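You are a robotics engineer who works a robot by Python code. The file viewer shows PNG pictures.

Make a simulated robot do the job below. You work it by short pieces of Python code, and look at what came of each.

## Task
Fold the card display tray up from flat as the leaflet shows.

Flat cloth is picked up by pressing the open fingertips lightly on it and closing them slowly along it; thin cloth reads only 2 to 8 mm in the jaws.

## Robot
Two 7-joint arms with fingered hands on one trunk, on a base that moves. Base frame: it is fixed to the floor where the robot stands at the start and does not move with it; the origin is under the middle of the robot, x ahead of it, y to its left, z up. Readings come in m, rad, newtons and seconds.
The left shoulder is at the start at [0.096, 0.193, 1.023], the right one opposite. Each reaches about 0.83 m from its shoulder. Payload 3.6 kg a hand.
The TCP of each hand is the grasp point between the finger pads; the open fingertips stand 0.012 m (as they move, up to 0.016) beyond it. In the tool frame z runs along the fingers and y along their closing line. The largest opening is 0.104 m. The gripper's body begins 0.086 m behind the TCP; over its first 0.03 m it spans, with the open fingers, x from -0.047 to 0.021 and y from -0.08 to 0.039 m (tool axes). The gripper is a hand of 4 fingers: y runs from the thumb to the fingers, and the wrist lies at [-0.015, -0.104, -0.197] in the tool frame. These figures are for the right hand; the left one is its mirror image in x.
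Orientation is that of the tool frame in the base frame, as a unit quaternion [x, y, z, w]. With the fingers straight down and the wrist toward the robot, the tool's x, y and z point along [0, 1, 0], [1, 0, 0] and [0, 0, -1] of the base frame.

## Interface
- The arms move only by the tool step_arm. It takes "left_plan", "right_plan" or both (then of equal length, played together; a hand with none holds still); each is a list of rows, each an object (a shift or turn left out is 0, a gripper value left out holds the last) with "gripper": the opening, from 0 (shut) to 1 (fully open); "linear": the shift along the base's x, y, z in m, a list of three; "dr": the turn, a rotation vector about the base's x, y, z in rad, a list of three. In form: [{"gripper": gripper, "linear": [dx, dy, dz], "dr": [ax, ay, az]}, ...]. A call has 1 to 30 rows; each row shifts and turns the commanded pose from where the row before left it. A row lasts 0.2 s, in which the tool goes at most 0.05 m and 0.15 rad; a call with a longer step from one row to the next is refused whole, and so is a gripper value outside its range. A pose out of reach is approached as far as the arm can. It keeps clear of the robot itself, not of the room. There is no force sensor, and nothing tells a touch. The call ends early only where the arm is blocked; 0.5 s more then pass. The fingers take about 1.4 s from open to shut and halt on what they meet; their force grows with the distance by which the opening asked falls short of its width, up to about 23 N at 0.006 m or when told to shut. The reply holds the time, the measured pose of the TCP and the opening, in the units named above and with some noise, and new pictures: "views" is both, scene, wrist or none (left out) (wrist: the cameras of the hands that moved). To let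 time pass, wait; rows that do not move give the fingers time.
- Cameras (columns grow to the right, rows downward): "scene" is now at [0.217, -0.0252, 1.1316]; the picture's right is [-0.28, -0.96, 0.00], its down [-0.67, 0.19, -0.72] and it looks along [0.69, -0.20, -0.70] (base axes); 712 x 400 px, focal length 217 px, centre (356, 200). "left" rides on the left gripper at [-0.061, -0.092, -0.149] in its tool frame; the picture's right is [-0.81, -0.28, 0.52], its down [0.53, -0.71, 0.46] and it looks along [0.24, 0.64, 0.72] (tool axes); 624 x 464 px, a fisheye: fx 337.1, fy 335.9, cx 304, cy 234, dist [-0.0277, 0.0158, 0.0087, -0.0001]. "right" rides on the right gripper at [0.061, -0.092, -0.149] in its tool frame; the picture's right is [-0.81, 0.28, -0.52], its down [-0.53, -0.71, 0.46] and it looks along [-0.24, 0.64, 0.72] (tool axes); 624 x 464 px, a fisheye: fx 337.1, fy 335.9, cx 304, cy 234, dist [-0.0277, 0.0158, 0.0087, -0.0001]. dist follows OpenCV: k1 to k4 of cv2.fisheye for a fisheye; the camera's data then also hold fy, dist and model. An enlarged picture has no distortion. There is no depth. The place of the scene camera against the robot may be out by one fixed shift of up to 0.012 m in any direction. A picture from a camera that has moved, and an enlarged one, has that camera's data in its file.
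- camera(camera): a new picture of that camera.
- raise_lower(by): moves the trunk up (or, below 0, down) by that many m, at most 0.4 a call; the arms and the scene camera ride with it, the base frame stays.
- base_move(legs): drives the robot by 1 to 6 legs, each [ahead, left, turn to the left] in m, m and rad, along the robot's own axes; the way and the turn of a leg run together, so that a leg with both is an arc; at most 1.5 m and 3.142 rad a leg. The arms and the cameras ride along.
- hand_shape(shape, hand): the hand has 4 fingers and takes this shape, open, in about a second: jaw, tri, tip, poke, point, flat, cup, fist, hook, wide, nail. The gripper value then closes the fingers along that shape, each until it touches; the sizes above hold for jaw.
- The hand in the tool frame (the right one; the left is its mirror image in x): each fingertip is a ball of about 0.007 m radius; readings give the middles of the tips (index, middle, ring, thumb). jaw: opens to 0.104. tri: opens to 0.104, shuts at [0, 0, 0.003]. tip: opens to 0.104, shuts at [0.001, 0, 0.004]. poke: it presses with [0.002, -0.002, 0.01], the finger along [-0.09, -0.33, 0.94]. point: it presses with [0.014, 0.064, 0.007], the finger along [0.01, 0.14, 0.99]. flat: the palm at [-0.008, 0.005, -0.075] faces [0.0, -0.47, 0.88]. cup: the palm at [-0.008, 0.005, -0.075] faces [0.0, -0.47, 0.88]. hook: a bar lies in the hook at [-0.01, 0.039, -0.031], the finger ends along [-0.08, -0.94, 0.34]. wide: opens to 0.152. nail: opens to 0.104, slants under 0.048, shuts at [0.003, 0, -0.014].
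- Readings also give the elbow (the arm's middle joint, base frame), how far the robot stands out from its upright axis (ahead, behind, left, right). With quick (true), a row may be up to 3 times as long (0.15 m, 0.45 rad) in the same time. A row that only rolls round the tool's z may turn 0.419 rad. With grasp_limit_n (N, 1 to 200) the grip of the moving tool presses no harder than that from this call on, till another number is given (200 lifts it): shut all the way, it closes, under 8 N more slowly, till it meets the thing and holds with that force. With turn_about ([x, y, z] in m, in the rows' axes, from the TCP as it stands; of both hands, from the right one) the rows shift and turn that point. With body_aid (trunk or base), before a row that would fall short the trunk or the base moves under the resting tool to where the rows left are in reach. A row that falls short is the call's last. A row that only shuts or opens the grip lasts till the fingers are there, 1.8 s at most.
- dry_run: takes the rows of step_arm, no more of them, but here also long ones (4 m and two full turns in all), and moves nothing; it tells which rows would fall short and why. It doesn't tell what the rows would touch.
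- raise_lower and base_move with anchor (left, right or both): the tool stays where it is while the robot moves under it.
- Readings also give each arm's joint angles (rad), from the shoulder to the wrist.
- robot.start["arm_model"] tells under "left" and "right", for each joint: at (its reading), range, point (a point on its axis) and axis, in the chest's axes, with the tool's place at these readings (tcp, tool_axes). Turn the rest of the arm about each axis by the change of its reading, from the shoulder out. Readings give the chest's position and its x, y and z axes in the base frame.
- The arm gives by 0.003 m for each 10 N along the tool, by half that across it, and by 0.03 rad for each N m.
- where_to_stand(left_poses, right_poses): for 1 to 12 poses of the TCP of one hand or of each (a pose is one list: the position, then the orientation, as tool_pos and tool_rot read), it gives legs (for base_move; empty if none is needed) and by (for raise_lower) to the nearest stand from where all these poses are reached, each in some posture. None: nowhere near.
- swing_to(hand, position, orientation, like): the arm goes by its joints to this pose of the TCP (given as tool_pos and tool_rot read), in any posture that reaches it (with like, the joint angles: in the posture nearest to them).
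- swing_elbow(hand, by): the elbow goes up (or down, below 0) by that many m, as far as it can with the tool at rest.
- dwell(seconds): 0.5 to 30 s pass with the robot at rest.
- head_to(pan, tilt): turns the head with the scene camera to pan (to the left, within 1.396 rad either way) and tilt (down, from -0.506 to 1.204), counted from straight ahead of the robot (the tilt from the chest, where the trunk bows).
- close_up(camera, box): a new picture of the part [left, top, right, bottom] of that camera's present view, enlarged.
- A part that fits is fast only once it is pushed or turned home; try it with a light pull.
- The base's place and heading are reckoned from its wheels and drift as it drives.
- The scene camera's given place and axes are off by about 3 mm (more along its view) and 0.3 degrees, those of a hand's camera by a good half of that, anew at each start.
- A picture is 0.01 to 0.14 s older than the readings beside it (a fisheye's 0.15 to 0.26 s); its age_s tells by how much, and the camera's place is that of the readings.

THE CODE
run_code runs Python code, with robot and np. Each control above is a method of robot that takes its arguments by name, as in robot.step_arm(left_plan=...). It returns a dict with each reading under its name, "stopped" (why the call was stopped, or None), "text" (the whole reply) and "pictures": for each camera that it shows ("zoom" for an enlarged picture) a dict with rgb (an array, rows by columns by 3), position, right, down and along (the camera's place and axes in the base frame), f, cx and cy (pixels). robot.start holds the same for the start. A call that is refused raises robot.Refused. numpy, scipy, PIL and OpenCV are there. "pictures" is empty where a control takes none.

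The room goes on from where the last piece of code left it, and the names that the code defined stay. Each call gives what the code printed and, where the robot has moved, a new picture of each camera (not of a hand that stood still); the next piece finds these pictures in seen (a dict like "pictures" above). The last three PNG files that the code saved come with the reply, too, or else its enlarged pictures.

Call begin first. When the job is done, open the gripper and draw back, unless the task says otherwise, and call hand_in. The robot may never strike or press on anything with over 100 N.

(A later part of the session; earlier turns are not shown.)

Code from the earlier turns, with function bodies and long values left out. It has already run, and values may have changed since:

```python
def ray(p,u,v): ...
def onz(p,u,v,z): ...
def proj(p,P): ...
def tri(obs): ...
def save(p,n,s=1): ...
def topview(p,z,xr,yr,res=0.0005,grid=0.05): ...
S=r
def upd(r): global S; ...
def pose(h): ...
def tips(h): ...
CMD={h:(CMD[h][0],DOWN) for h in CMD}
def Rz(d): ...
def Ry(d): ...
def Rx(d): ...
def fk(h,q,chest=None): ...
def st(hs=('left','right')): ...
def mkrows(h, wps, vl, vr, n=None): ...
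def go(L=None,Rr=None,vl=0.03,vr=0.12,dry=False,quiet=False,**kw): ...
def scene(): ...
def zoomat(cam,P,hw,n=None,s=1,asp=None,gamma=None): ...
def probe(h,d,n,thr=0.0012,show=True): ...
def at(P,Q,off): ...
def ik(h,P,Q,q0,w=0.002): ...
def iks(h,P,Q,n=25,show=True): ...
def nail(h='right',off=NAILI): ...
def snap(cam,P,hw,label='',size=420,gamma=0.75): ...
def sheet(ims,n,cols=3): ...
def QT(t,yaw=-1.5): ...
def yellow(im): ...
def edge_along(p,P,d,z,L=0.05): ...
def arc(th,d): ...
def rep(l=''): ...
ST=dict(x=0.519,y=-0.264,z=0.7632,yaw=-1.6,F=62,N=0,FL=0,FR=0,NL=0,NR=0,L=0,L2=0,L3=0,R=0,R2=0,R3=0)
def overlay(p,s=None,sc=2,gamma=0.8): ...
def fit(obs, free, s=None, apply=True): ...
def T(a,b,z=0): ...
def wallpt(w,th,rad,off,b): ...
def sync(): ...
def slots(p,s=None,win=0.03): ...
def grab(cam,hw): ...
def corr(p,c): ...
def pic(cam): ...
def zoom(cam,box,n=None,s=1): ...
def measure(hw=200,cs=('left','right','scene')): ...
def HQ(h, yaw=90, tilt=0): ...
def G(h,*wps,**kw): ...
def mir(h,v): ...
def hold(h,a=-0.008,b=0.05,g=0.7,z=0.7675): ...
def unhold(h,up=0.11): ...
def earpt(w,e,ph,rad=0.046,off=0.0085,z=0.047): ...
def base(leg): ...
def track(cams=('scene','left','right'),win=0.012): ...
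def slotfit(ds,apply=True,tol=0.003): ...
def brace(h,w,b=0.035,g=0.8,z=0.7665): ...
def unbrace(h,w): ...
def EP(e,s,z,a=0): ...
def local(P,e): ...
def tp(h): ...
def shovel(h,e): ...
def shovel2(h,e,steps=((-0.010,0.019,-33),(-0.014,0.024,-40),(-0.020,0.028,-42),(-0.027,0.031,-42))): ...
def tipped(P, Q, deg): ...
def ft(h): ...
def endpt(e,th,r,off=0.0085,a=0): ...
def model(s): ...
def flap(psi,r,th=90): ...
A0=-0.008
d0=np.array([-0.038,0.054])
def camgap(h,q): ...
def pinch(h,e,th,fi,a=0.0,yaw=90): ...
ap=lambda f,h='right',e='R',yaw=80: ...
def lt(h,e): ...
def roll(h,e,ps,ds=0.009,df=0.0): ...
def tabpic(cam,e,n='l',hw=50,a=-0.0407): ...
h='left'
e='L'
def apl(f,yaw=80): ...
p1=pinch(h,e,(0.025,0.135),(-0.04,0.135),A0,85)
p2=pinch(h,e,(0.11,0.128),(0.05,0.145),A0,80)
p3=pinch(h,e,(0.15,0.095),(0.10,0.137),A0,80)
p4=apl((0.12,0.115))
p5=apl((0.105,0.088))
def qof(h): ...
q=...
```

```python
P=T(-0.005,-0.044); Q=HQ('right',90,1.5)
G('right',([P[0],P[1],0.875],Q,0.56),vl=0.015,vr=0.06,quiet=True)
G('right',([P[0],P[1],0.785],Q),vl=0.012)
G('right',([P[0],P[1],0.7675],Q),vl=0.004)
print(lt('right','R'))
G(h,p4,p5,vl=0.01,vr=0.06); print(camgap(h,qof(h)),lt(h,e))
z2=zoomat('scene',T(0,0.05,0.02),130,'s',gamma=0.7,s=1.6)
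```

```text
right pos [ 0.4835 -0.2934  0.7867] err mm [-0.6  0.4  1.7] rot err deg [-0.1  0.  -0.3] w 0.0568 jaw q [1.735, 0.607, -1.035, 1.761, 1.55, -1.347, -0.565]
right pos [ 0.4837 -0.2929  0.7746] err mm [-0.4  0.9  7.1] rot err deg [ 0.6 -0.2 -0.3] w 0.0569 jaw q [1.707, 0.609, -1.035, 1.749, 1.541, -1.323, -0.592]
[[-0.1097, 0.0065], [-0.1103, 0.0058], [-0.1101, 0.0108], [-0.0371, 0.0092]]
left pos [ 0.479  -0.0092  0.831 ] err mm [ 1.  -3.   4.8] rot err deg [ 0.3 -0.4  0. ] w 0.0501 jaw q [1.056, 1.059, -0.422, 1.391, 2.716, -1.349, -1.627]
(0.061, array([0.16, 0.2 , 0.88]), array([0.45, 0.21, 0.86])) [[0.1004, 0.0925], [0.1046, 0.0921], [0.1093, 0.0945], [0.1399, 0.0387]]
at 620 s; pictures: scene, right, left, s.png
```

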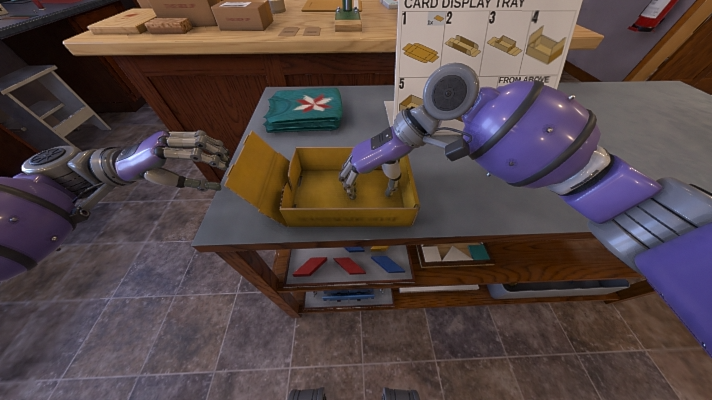

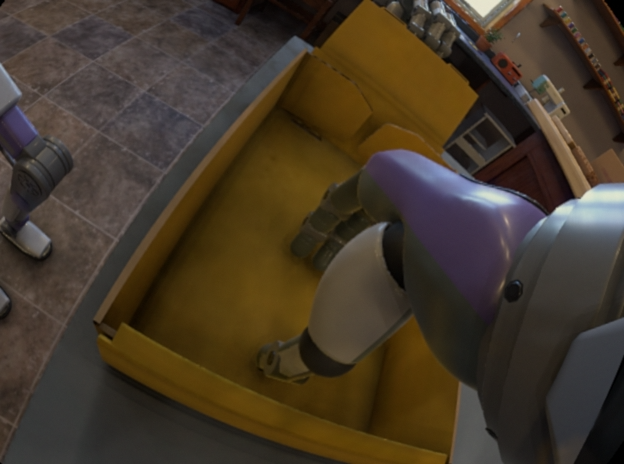

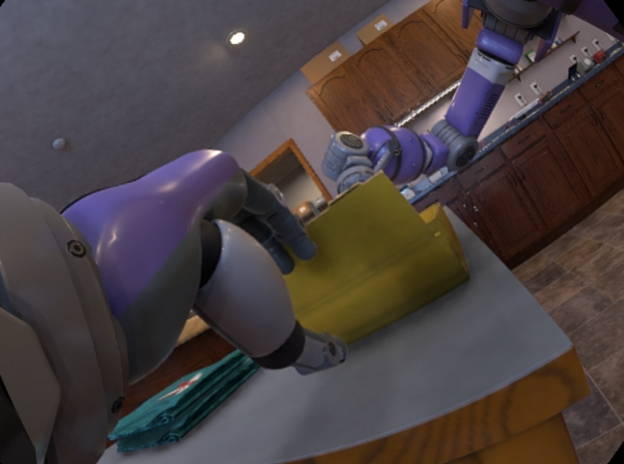

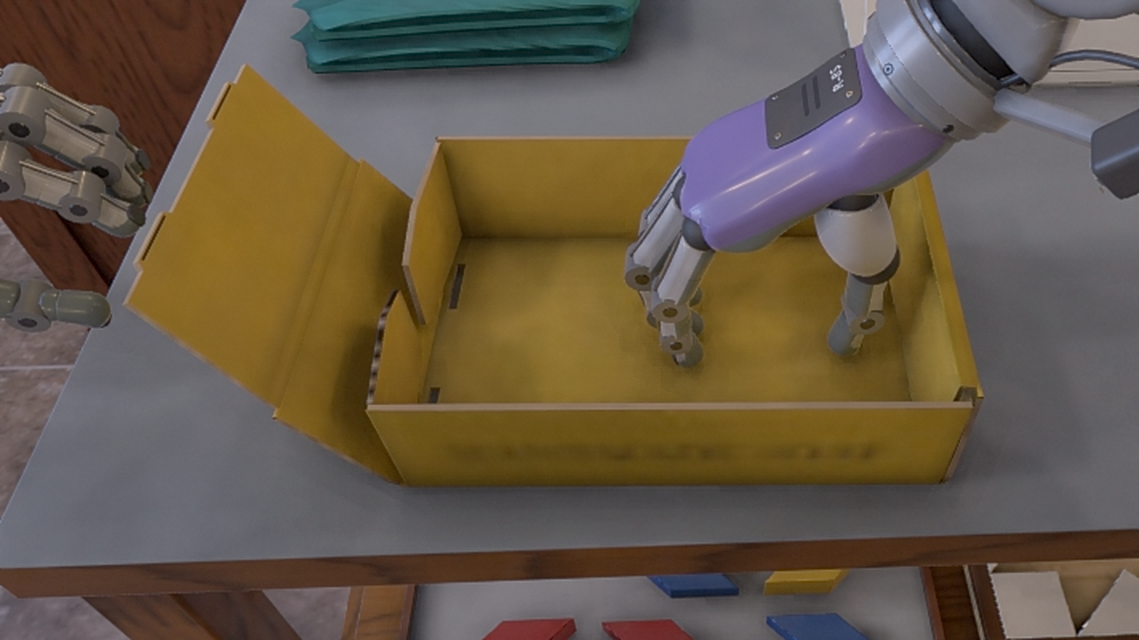

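```python
ims=[]
for f in ((0.055,0.090),(0.025,0.093),(-0.002,0.096),(-0.018,0.098)):
    G(h,apl(f)[:2],vl=0.005 if f[0]>0 else 0.004,vr=0.05); print(camgap(h,qof(h))[0],lt(h,e))
    upd(robot.dwell(seconds=0.5))
    ims.append(np.clip((zoomat('scene',EP('L',0.0,0.05),90)['rgb']/255.)**0.7*255,0,255).astype(np.uint8))
sheet(ims,'s',2)
```

```text
left pos [ 0.4778 -0.0575  0.8336] err mm [-0.7 -1.3  5.4] rot err deg [ 0.4 -0.5  0.1] w 0.0506 jaw q [0.955, 0.899, -0.209, 1.552, 2.485, -1.271, -1.449]
0.063 [[0.0521, 0.0951], [0.0549, 0.0946], [0.061, 0.0971], [0.0917, 0.0413]]
left pos [ 0.4792 -0.0867  0.8346] err mm [ 0.5 -0.5  3.4] rot err deg [ 0.2 -0.5  0.1] w 0.0506 jaw q [0.958, 0.866, -0.232, 1.621, 2.443, -1.197, -1.412]
0.068 [[0.0236, 0.0944], [0.0258, 0.0957], [0.0319, 0.0981], [0.0624, 0.0423]]
left pos [ 0.479  -0.1133  0.8387] err mm [ 0.  -0.1  4.5] rot err deg [ 0.2 -0.5  0.2] w 0.0497 jaw q [0.967, 0.838, -0.26, 1.682, 2.4, -1.129, -1.374]
0.072 [[-0.003, 0.0985], [-0.0008, 0.0998], [0.0053, 0.1022], [0.0358, 0.0464]]
left pos [ 0.4805 -0.1277  0.8408] err mm [1.4 1.5 4.6] rot err deg [ 0.1 -0.5  0.1] w 0.0513 jaw q [0.977, 0.819, -0.279, 1.714, 2.372, -1.091, -1.349]
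0.074 [[-0.0177, 0.1017], [-0.0152, 0.1019], [-0.0091, 0.1044], [0.0213, 0.0484]]
at 630 s; pictures: scene, left, s.png
```

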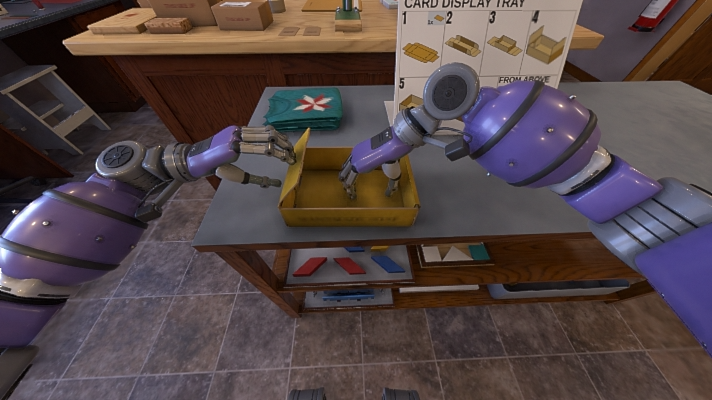

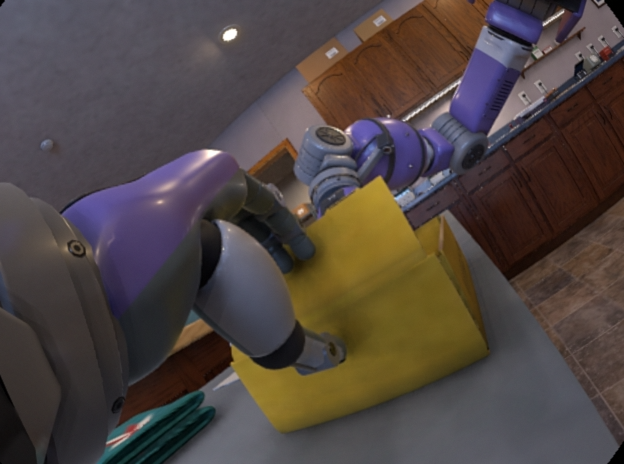

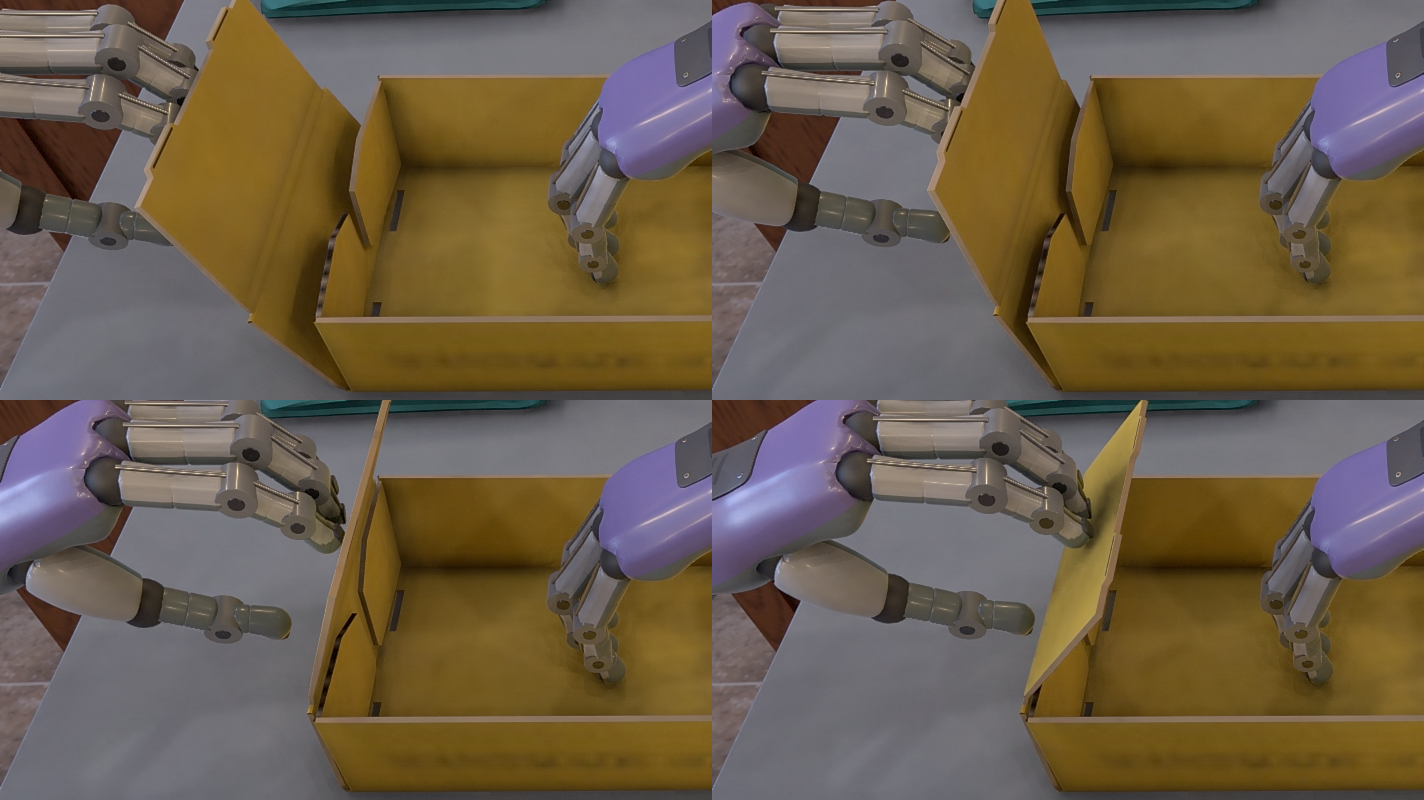

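```python
ims=[]
def sc(e='L',hw=90): return np.clip((zoomat('scene',EP(e,0.0,0.05),hw)['rgb']/255.)**0.7*255,0,255).astype(np.uint8)
for ps in (50,60,70,80,90,100):
    w=roll(h,e,ps)
    G(h,w[:2],vl=0.0035,vr=0.045); print(ps,round(w[2],2),camgap(h,qof(h))[0],lt(h,e))
    if ps in (50,70,90,100):
        upd(robot.dwell(seconds=0.5)); ims.append(sc())
sheet(ims,'s',2); st(['right'])
```

```text
left pos [ 0.479  -0.1387  0.8452] err mm [-0.2  1.7  4.8] rot err deg [ 0.1 -0.4  0. ] w 0.0508 jaw q [0.99, 0.808, -0.293, 1.74, 2.351, -1.061, -1.321]
50 0.5 0.075 [[-0.0303, 0.1056], [-0.0262, 0.1063], [-0.0201, 0.1087], [0.0111, 0.0523]]
left pos [ 0.4796 -0.1432  0.8429] err mm [0.2 0.8 4.7] rot err deg [ 0.  -0.4  0.2] w 0.0511 jaw q [1.084, 0.859, -0.384, 1.758, 2.279, -1.059, -1.234]
60 0.5 0.075 [[-0.0368, 0.1005], [-0.0338, 0.1011], [-0.0284, 0.1038], [0.0101, 0.0523]]
left pos [ 0.4783 -0.1478  0.8399] err mm [-1.2 -0.6  4.5] rot err deg [ 0.1 -0.5  0.1] w 0.0514 jaw q [1.182, 0.885, -0.464, 1.784, 2.175, -1.075, -1.124]
70 0.5 0.075 [[-0.0424, 0.0945], [-0.0413, 0.0947], [-0.0368, 0.0978], [0.0089, 0.0523]]
left pos [ 0.4795 -0.1506  0.8366] err mm [-0.1 -0.9  4.8] rot err deg [ 0.  -0.5 -0.1] w 0.0519 jaw q [1.283, 0.887, -0.539, 1.787, 2.08, -1.122, -1.033]
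80 0.49 0.074 [[-0.0482, 0.0879], [-0.0465, 0.088], [-0.0428, 0.0913], [0.0089, 0.052]]
left pos [ 0.4794 -0.1527  0.8321] err mm [-0.3 -1.2  4.4] rot err deg [ 0.3 -0.4 -0.1] w 0.0508 jaw q [1.382, 0.878, -0.614, 1.794, 1.983, -1.182, -0.937]
90 0.48 0.072 [[-0.0518, 0.0796], [-0.0505, 0.0796], [-0.0477, 0.0831], [0.0087, 0.0507]]
left pos [ 0.4792 -0.1521  0.8276] err mm [-0.5 -0.1  4.3] rot err deg [ 0.2 -0.6 -0.1] w 0.0518 jaw q [1.454, 0.862, -0.672, 1.799, 1.899, -1.234, -0.871]
100 0.46 0.071 [[-0.0521, 0.0716], [-0.0505, 0.0734], [-0.0491, 0.0755], [0.0111, 0.0493]]
right pos [ 0.4839 -0.2927  0.7751] err mm [-0.2  1.1  7.6] rot err deg [ 0.7 -0.5 -0.4] w 0.0585 jaw q [1.705, 0.611, -1.033, 1.754, 1.538, -1.318, -0.592]
at 639 s; pictures: scene, left, s.png
```

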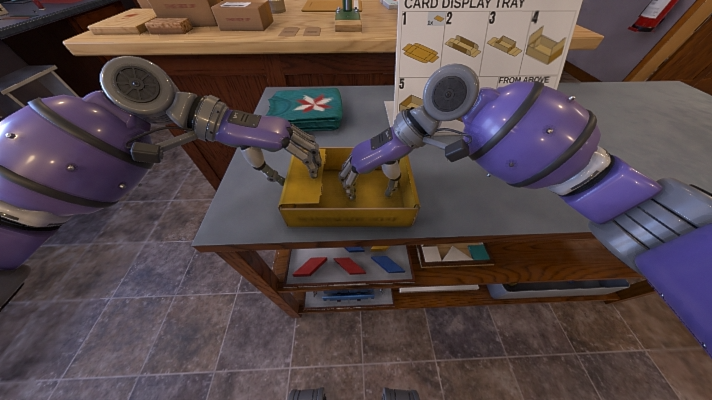

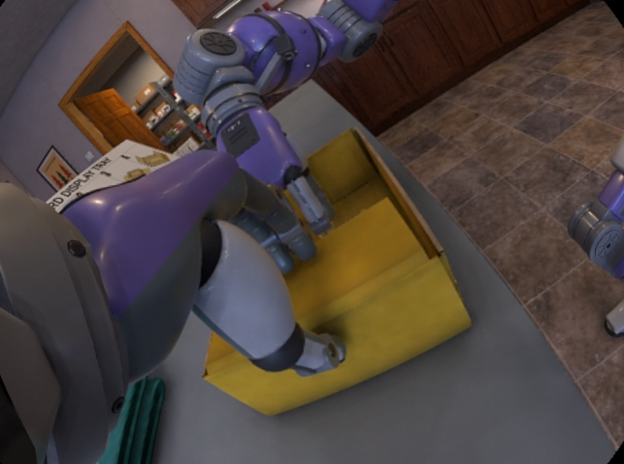

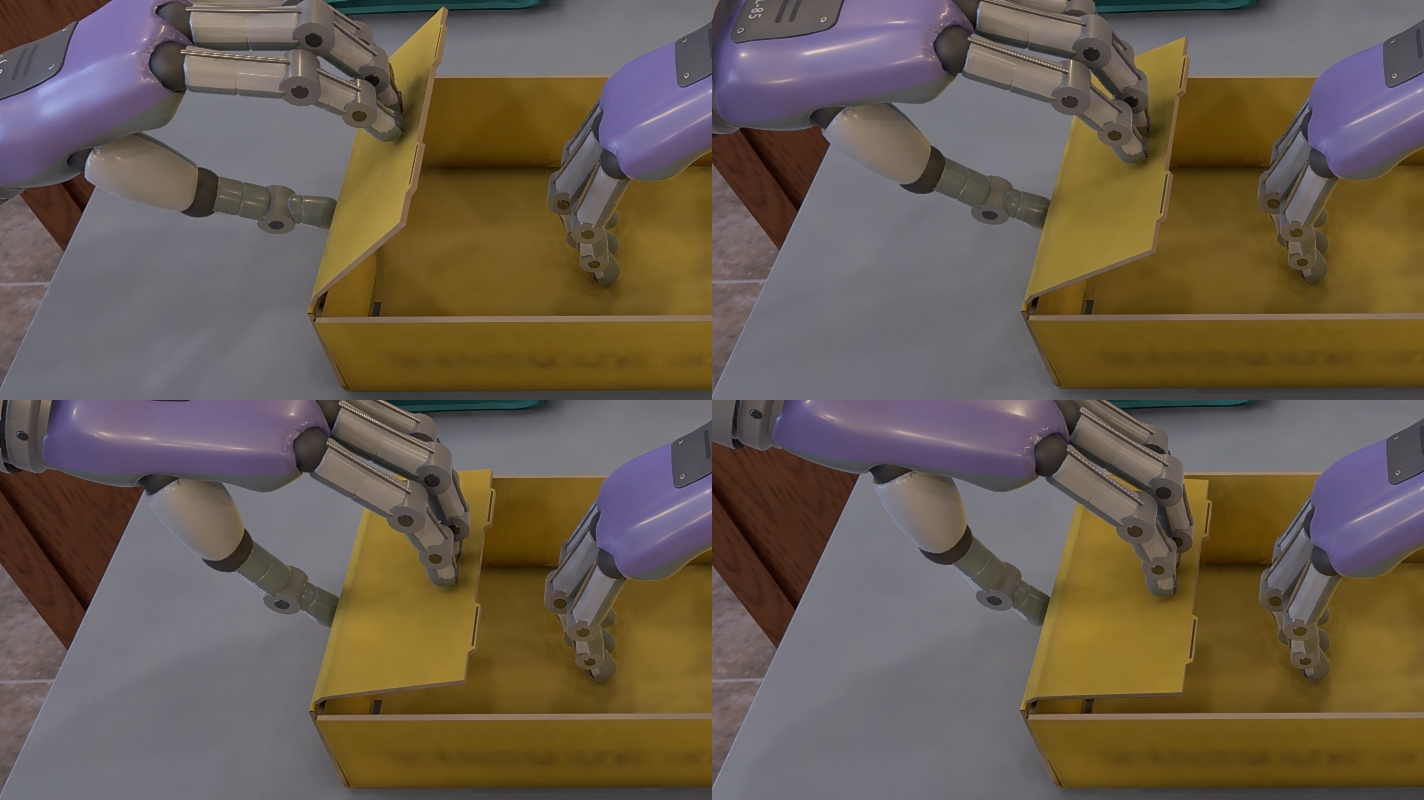

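```python
ims=[]
for ps in (110,122,132,141,149,157):
    w=roll(h,e,ps); w=(w[0]+[0,0,-0.002],w[1],w[2])
    G(h,w,vl=0.003,vr=0.04); print(ps,round(w[2],2),camgap(h,qof(h))[0],lt(h,e))
    if ps in (122,141,149,157):
        upd(robot.dwell(seconds=0.5)); ims.append(sc())
sheet(ims,'s',2); st(['right'])
tabpic('right','L',hw=80);
```

```text
left pos [ 0.48   -0.1506  0.8223] err mm [0.2 1.2 5.3] rot err deg [ 0.3 -0.3 -0.2] w 0.0321 jaw q [1.538, 0.853, -0.75, 1.798, 1.841, -1.288, -0.822]
110 0.43 0.07 [[-0.0393, 0.0613], [-0.0405, 0.0624], [-0.0379, 0.064], [0.0024, 0.0517]]
left pos [ 0.4798 -0.1513  0.817 ] err mm [ 0.  -0.7  4.9] rot err deg [-0.  -0.4 -0.3] w 0.0392 jaw q [1.607, 0.82, -0.808, 1.798, 1.761, -1.358, -0.764]
122 0.39 0.068 [[-0.0457, 0.0537], [-0.0474, 0.0537], [-0.0436, 0.0571], [0.0059, 0.049]]
left pos [ 0.4797 -0.1489  0.8142] err mm [-0.1  0.   5.9] rot err deg [ 0.  -0.2 -0.1] w 0.0352 jaw q [1.656, 0.792, -0.855, 1.798, 1.702, -1.417, -0.721]
132 0.34 0.067 [[-0.0408, 0.0478], [-0.0419, 0.0477], [-0.0417, 0.0518], [0.011, 0.047]]
left pos [ 0.4793 -0.1485  0.8108] err mm [-0.4 -1.5  5.6] rot err deg [-0.1 -0.3 -0.6] w 0.0313 jaw q [1.693, 0.768, -0.892, 1.798, 1.656, -1.464, -0.698]
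141 0.3 0.066 [[-0.0395, 0.0426], [-0.04, 0.043], [-0.0398, 0.0453], [0.0087, 0.0456]]
left pos [ 0.4788 -0.1463  0.8079] err mm [-0.9 -1.4  5.1] rot err deg [ 0.1 -0.3 -0.4] w 0.0308 jaw q [1.714, 0.756, -0.913, 1.794, 1.63, -1.496, -0.686]
149 0.26 0.065 [[-0.0338, 0.0394], [-0.0367, 0.0383], [-0.0312, 0.0429], [0.0037, 0.0444]]
left pos [ 0.4804 -0.1446  0.8054] err mm [ 0.7 -2.   4.6] rot err deg [-0.1 -0.3 -0.3] w 0.0287 jaw q [1.724, 0.747, -0.927, 1.791, 1.616, -1.515, -0.691]
157 0.22 0.063 [[-0.0332, 0.0353], [-0.0342, 0.035], [-0.0313, 0.0399], [0.0026, 0.043]]
right pos [ 0.4828 -0.2918  0.776 ] err mm [-1.3  2.   8.5] rot err deg [ 0.7 -0.5 -0.3] w 0.0577 jaw q [1.707, 0.611, -1.033, 1.756, 1.538, -1.319, -0.59]
at 647 s; pictures: scene, left, s.png, l.png
```

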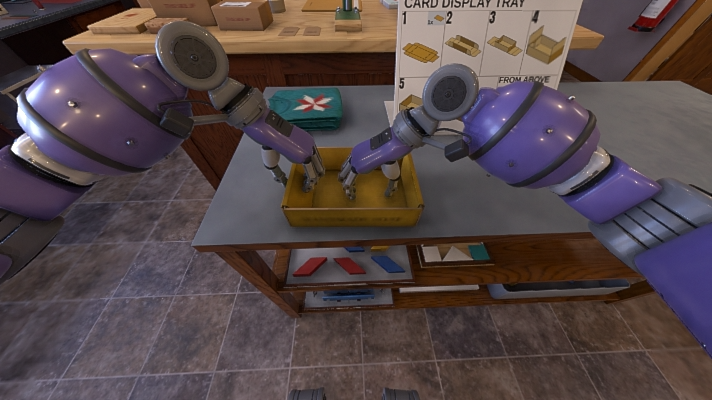

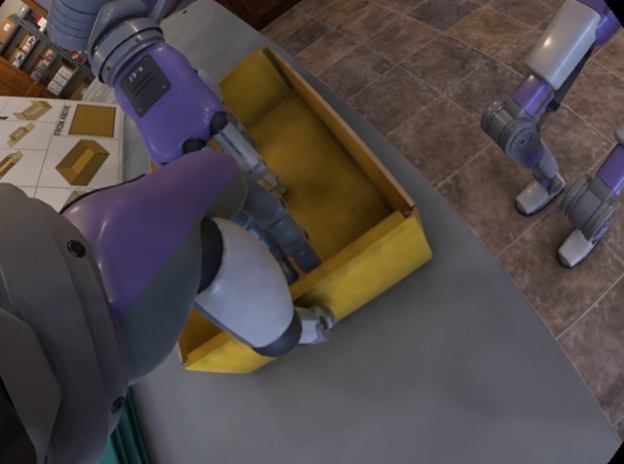

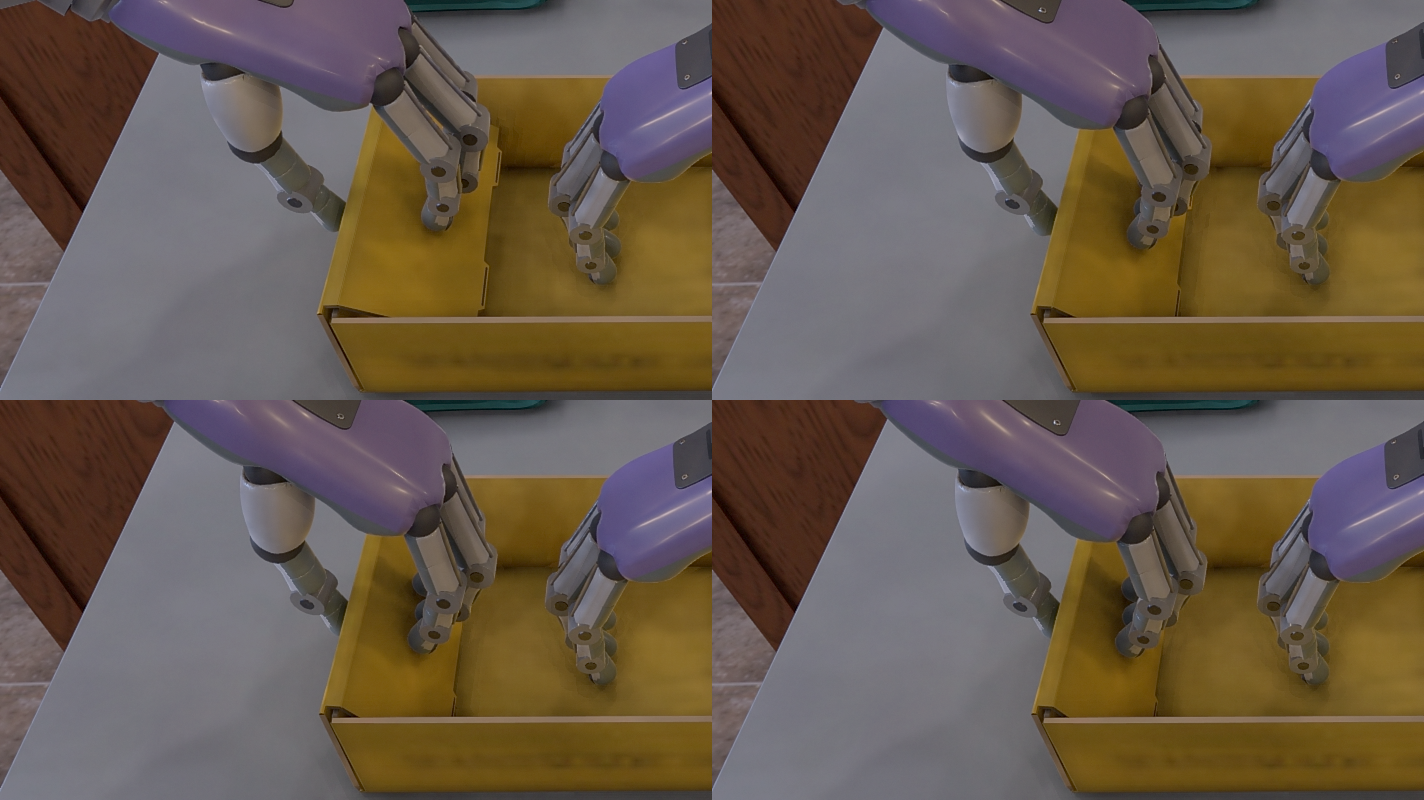

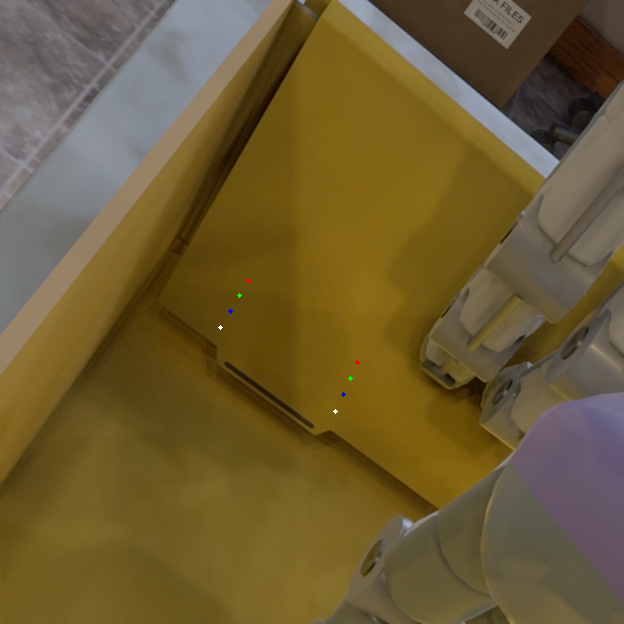

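```python
ST['y']-=0.0065
ST.update(R=90,R2=90,R3=90,L=90,L2=85,L3=68,FL=90,FR=90,NL=90,NR=90)
z1=zoomat('left',T(-0.03,0.0,0.02),170)
z2=zoomat('scene',T(0,0.0,0.02),90)
z3=zoomat('right',T(-0.03,0.02,0.03),170)
for i,z in enumerate((z1,z2,z3)):
    o=overlay(z,ST,1)
    save(np.hstack([np.clip((z['rgb']/255.)**0.6*255,0,255).astype(np.uint8),o]),'o%d'%i)
print(lt(h,e))
```

```text
[[-0.0264, 0.0352], [-0.0274, 0.0349], [-0.0245, 0.0399], [0.0093, 0.0418]]
at 647 s; pictures: o0.png, o1.png, o2.png
```

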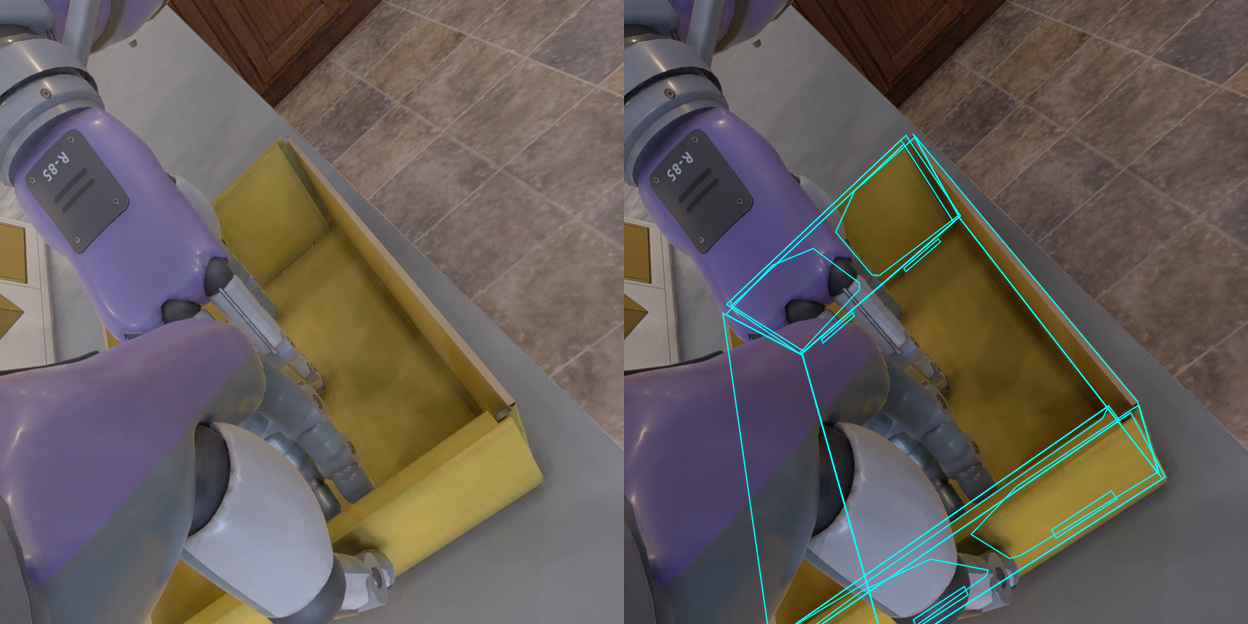

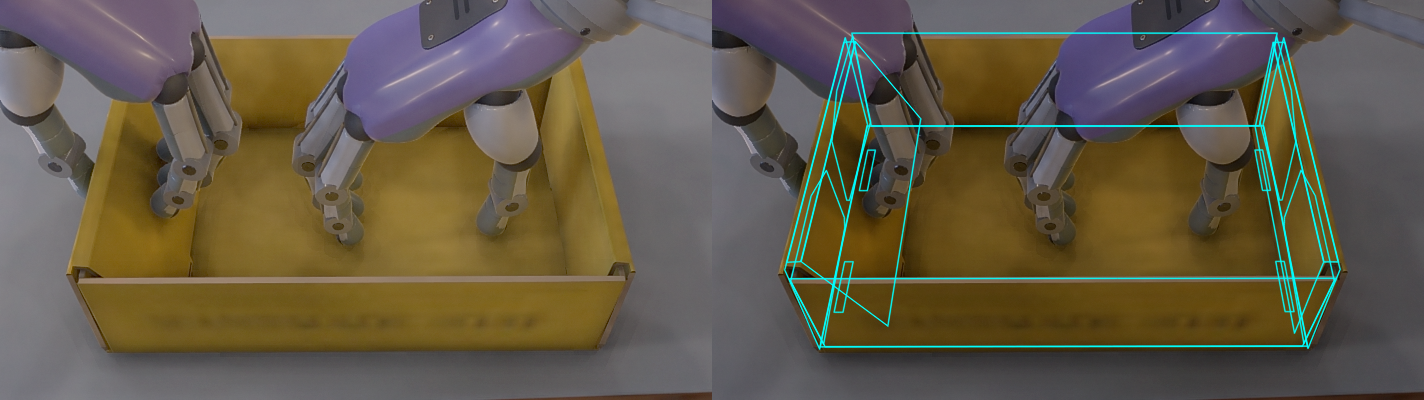

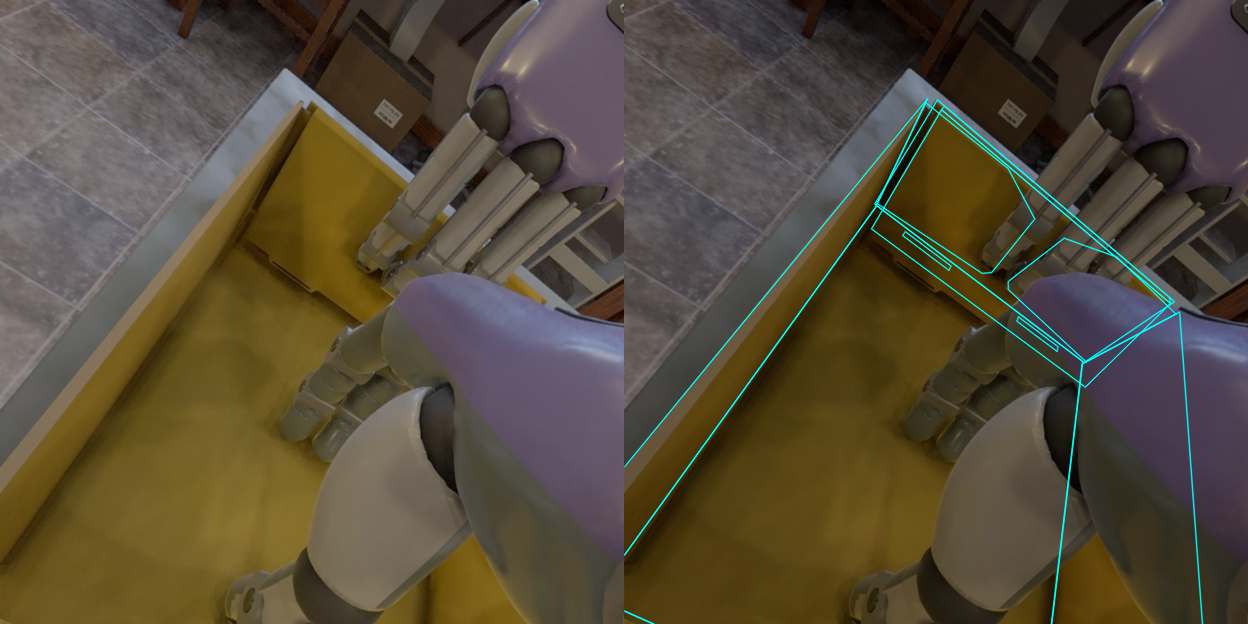

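```python
dz=np.array([0,0,-0.002])
def pl(th,fi,yaw=95):
    w=pinch('left','L',th,fi,A0,yaw); return (w[0]+dz,w[1],w[2])
for th,fi in (((0.0105,0.032),(-0.031,0.026)),((0.0105,0.022),(-0.034,0.015))):
    w=pl(th,fi); G(h,w,vl=0.0025,vr=0.03); print(round(w[2],3),lt(h,e),camgap(h,qof(h))[0])
upd(robot.dwell(seconds=0.5)); st(); print(lt(h,e))
tabpic('right','L',hw=80);
save(sc(),'s')
```

```text
left pos [ 0.4797 -0.1491  0.7979] err mm [0.  0.7 4.5] rot err deg [ 0.1 -0.2 -0.3] w 0.0268 jaw q [1.731, 0.717, -0.951, 1.775, 1.597, -1.536, -0.714]
0.259 [[-0.029, 0.0286], [-0.0305, 0.029], [-0.0315, 0.0315], [0.0093, 0.0336]] 0.062
left pos [ 0.4791 -0.1521  0.7872] err mm [-0.6 -0.7  4.3] rot err deg [ 0.  -0.2 -0.4] w 0.0305 jaw q [1.716, 0.71, -0.963, 1.775, 1.574, -1.522, -0.716]
0.289 [[-0.0331, 0.0171], [-0.034, 0.0176], [-0.0363, 0.0193], [0.0084, 0.0239]] 0.062
left pos [ 0.4794 -0.152   0.7869] err mm [-0.3 -0.6  4. ] rot err deg [ 0.  -0.2 -0.4] w 0.0308 jaw q [1.716, 0.709, -0.963, 1.772, 1.574, -1.524, -0.717]
right pos [ 0.4835 -0.2923  0.7756] err mm [-0.6  1.5  8.1] rot err deg [ 0.7 -0.2 -0.3] w 0.0576 jaw q [1.707, 0.611, -1.033, 1.756, 1.539, -1.321, -0.59]
[[-0.033, 0.0168], [-0.0339, 0.0173], [-0.0362, 0.019], [0.0074, 0.024]]
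at 650 s; pictures: scene, left, l.png, s.png
```

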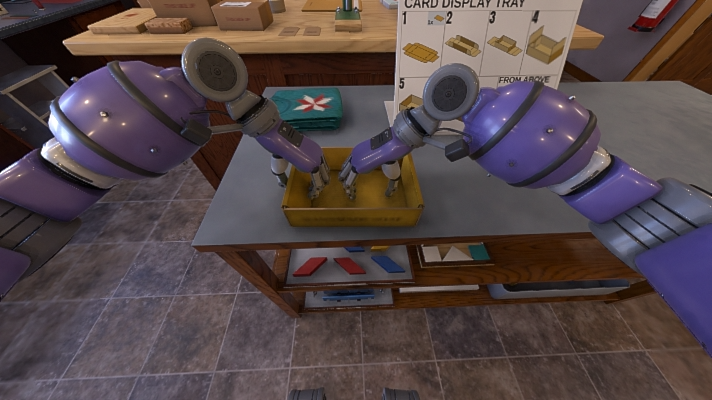

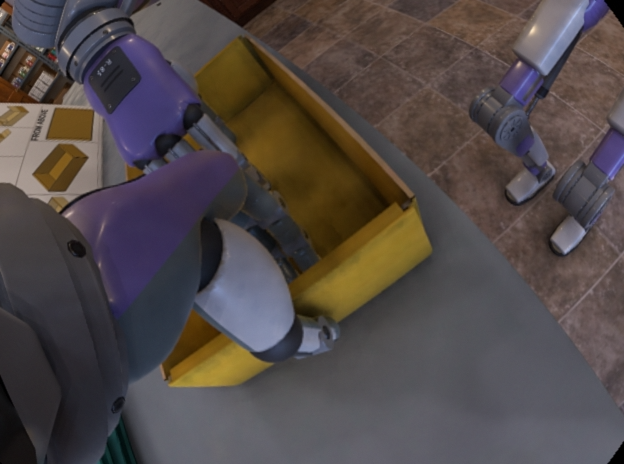

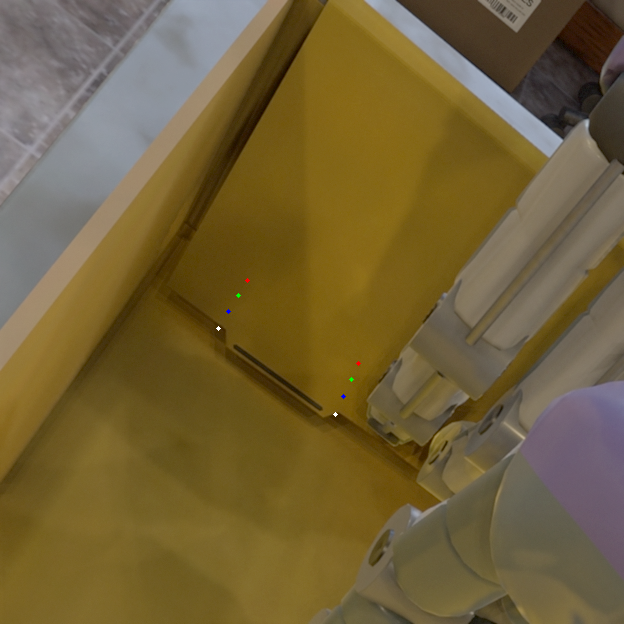

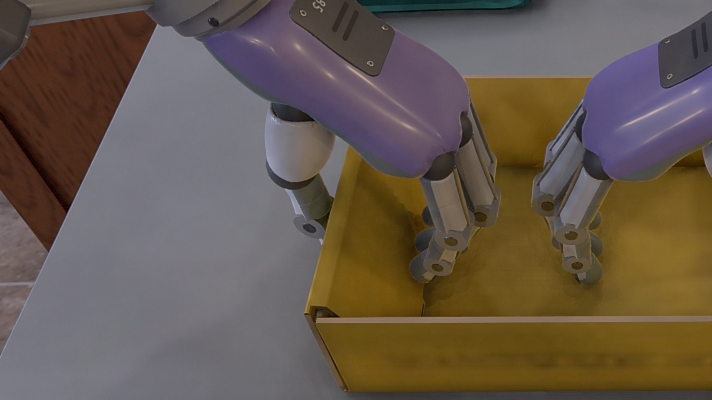

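```python
ims=[]
for sf in (-0.028,-0.022,-0.017,-0.012):
    w=pl((0.0095,0.024),(sf,0.016+(sf+0.032)*0.15))
    G(h,w,vl=0.001,vr=0.03); upd(robot.dwell(seconds=0.5)); print(round(w[2],3),lt(h,e))
    ims.append(tabpic('right','L',n=None,hw=60))
sheet(ims,'l',2)
```

```text
left pos [ 0.4791 -0.1489  0.7876] err mm [-0.5  0.1  2.9] rot err deg [-0.  -0.1 -0.3] w 0.0225 jaw q [1.733, 0.703, -0.977, 1.777, 1.555, -1.548, -0.696]
0.223 [[-0.0279, 0.0169], [-0.0281, 0.0169], [-0.0265, 0.0216], [0.0093, 0.0251]]
left pos [ 0.4785 -0.1456  0.7874] err mm [-1.1  0.4  2.3] rot err deg [-0.1  0.  -0.3] w 0.019 jaw q [1.737, 0.705, -0.979, 1.777, 1.553, -1.555, -0.696]
0.165 [[-0.0225, 0.017], [-0.0223, 0.0176], [-0.022, 0.0217], [0.0089, 0.0246]]
left pos [ 0.4801 -0.1419  0.7876] err mm [0.5 1.6 2.1] rot err deg [-0.2 -0.1 -0.3] w 0.0139 jaw q [1.74, 0.707, -0.981, 1.772, 1.552, -1.562, -0.702]
0.117 [[-0.0154, 0.0205], [-0.0162, 0.0221], [-0.0167, 0.0242], [0.0069, 0.0268]]
left pos [ 0.4794 -0.142   0.7891] err mm [-0.2 -0.9  3.2] rot err deg [-0.1 -0.1 -0.4] w 0.011 jaw q [1.747, 0.705, -0.986, 1.775, 1.545, -1.573, -0.695]
0.068 [[-0.0136, 0.0208], [-0.0136, 0.0199], [-0.0142, 0.023], [0.0061, 0.0266]]
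at 657 s; pictures: scene, left, l.png
```

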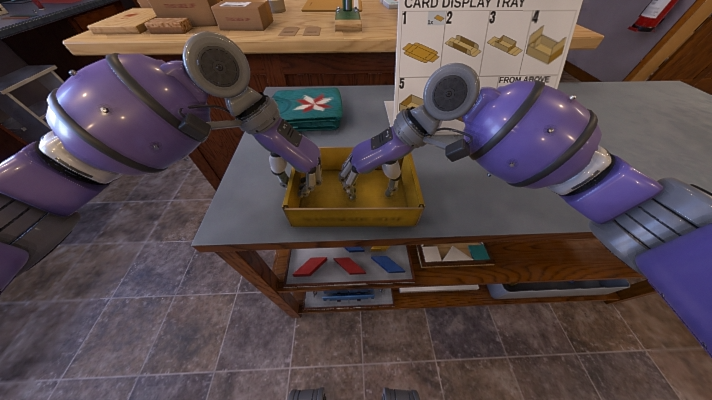

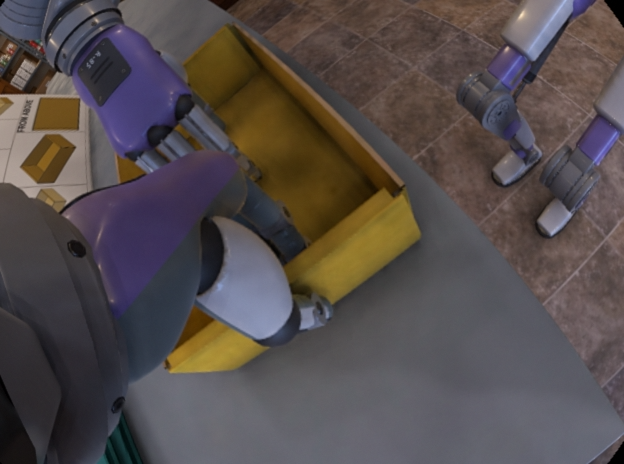

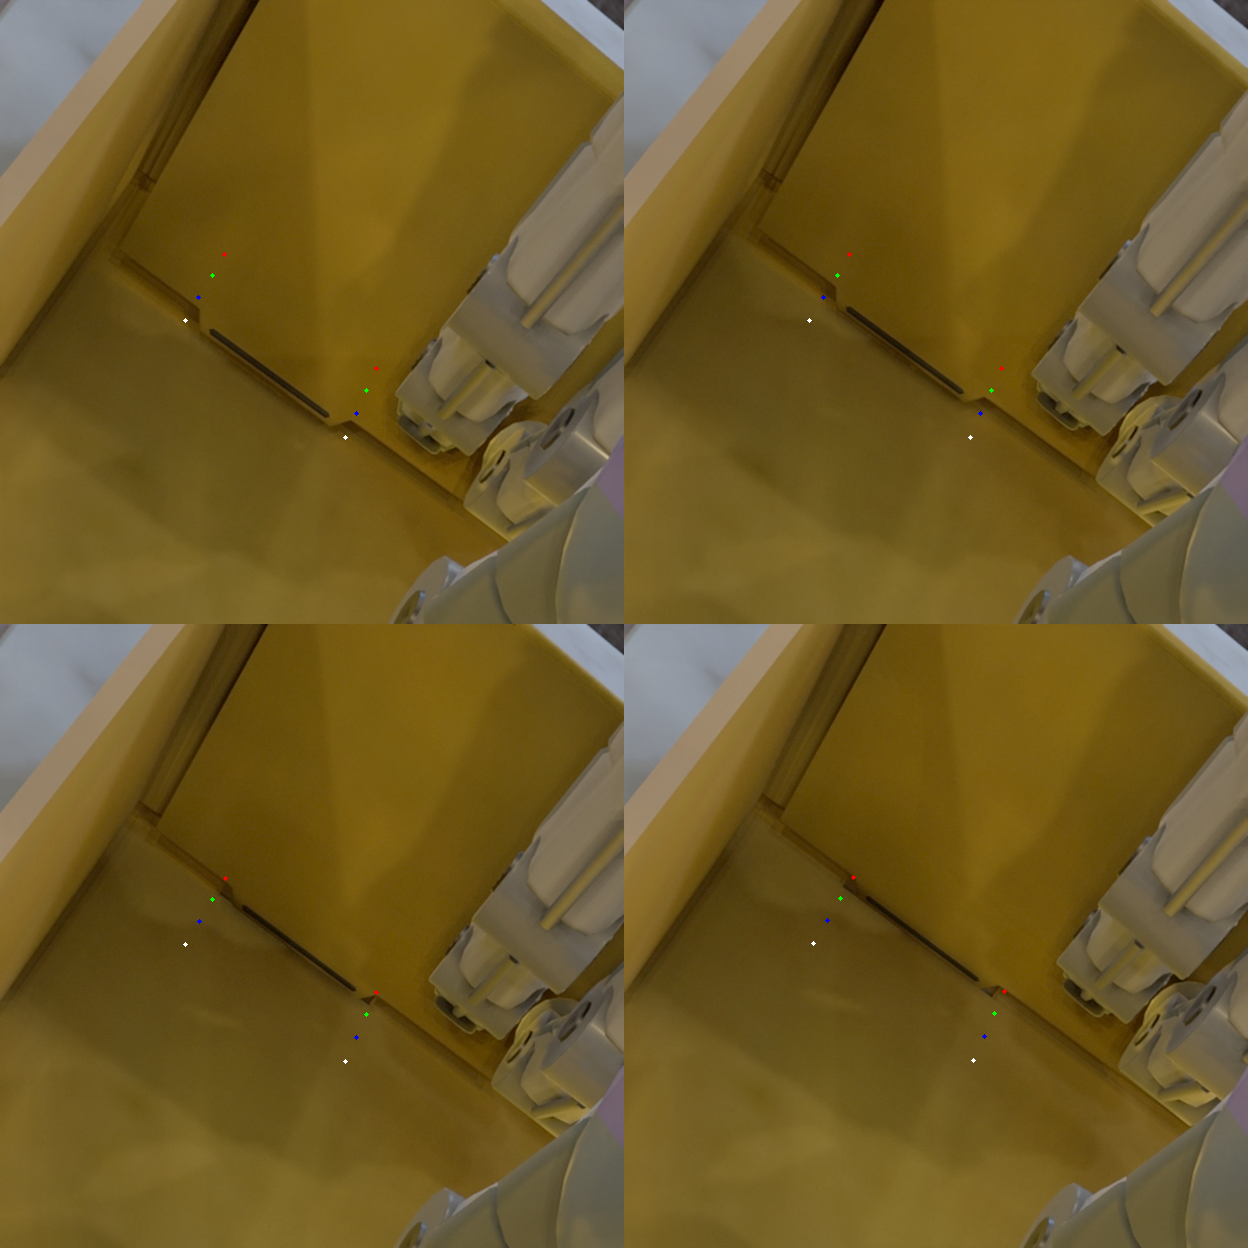

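```python
ims=[]
G(h,(None,None,0.0)); upd(robot.dwell(seconds=0.6)); st([h]); print(lt(h,e))
G(h,(CMD[h][0]+[0,0,-0.002],None),vl=0.001,quiet=True); upd(robot.dwell(seconds=0.6)); st([h]); print(lt(h,e))
ims.append(tabpic('right','L',n=None,hw=60))
G(h,(CMD[h][0]+[0,0,0.002],None),vl=0.001,quiet=True)
for g in (0.1,0.2,0.32,0.45):
    G(h,(None,None,g),quiet=True); upd(robot.dwell(seconds=0.6)); print(lt(h,e))
    if g!=0.32: ims.append(tabpic('right','L',n=None,hw=60))
sheet(ims,'l',2)
z2=zoomat('scene',T(0,0.0,0.02),90,'s',gamma=0.6,s=1.8)
```

```text
left pos [ 0.4793 -0.1418  0.7894] err mm [-0.3 -0.7  3.5] rot err deg [-0.1 -0.1 -0.4] w 0.0094 jaw q [1.747, 0.707, -0.984, 1.778, 1.545, -1.571, -0.695]
left pos [ 0.4793 -0.1418  0.7894] err mm [-0.3 -0.7  3.5] rot err deg [-0.1 -0.2 -0.4] w 0.0093 jaw q [1.747, 0.707, -0.984, 1.778, 1.545, -1.571, -0.695]
[[-0.0124, 0.0205], [-0.0128, 0.0211], [-0.0137, 0.0241], [0.0061, 0.0252]]
left pos [ 0.479 -0.142  0.789] err mm [-0.6 -0.9  5.1] rot err deg [-0.1 -0.2 -0.4] w 0.0094 jaw q [1.745, 0.707, -0.984, 1.778, 1.545, -1.571, -0.696]
[[-0.0123, 0.0206], [-0.013, 0.0207], [-0.0139, 0.0237], [0.0059, 0.0248]]
[[-0.0146, 0.021], [-0.0149, 0.0206], [-0.014, 0.0242], [0.0059, 0.027]]
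[[-0.0174, 0.0183], [-0.0198, 0.0191], [-0.0221, 0.0228], [0.0163, 0.0275]]
[[-0.0231, 0.0173], [-0.0253, 0.0175], [-0.028, 0.0219], [0.0229, 0.0293]]
[[-0.0307, 0.0161], [-0.0326, 0.0165], [-0.0354, 0.0192], [0.0293, 0.0309]]
at 666 s; pictures: scene, left, l.png, s.png
```

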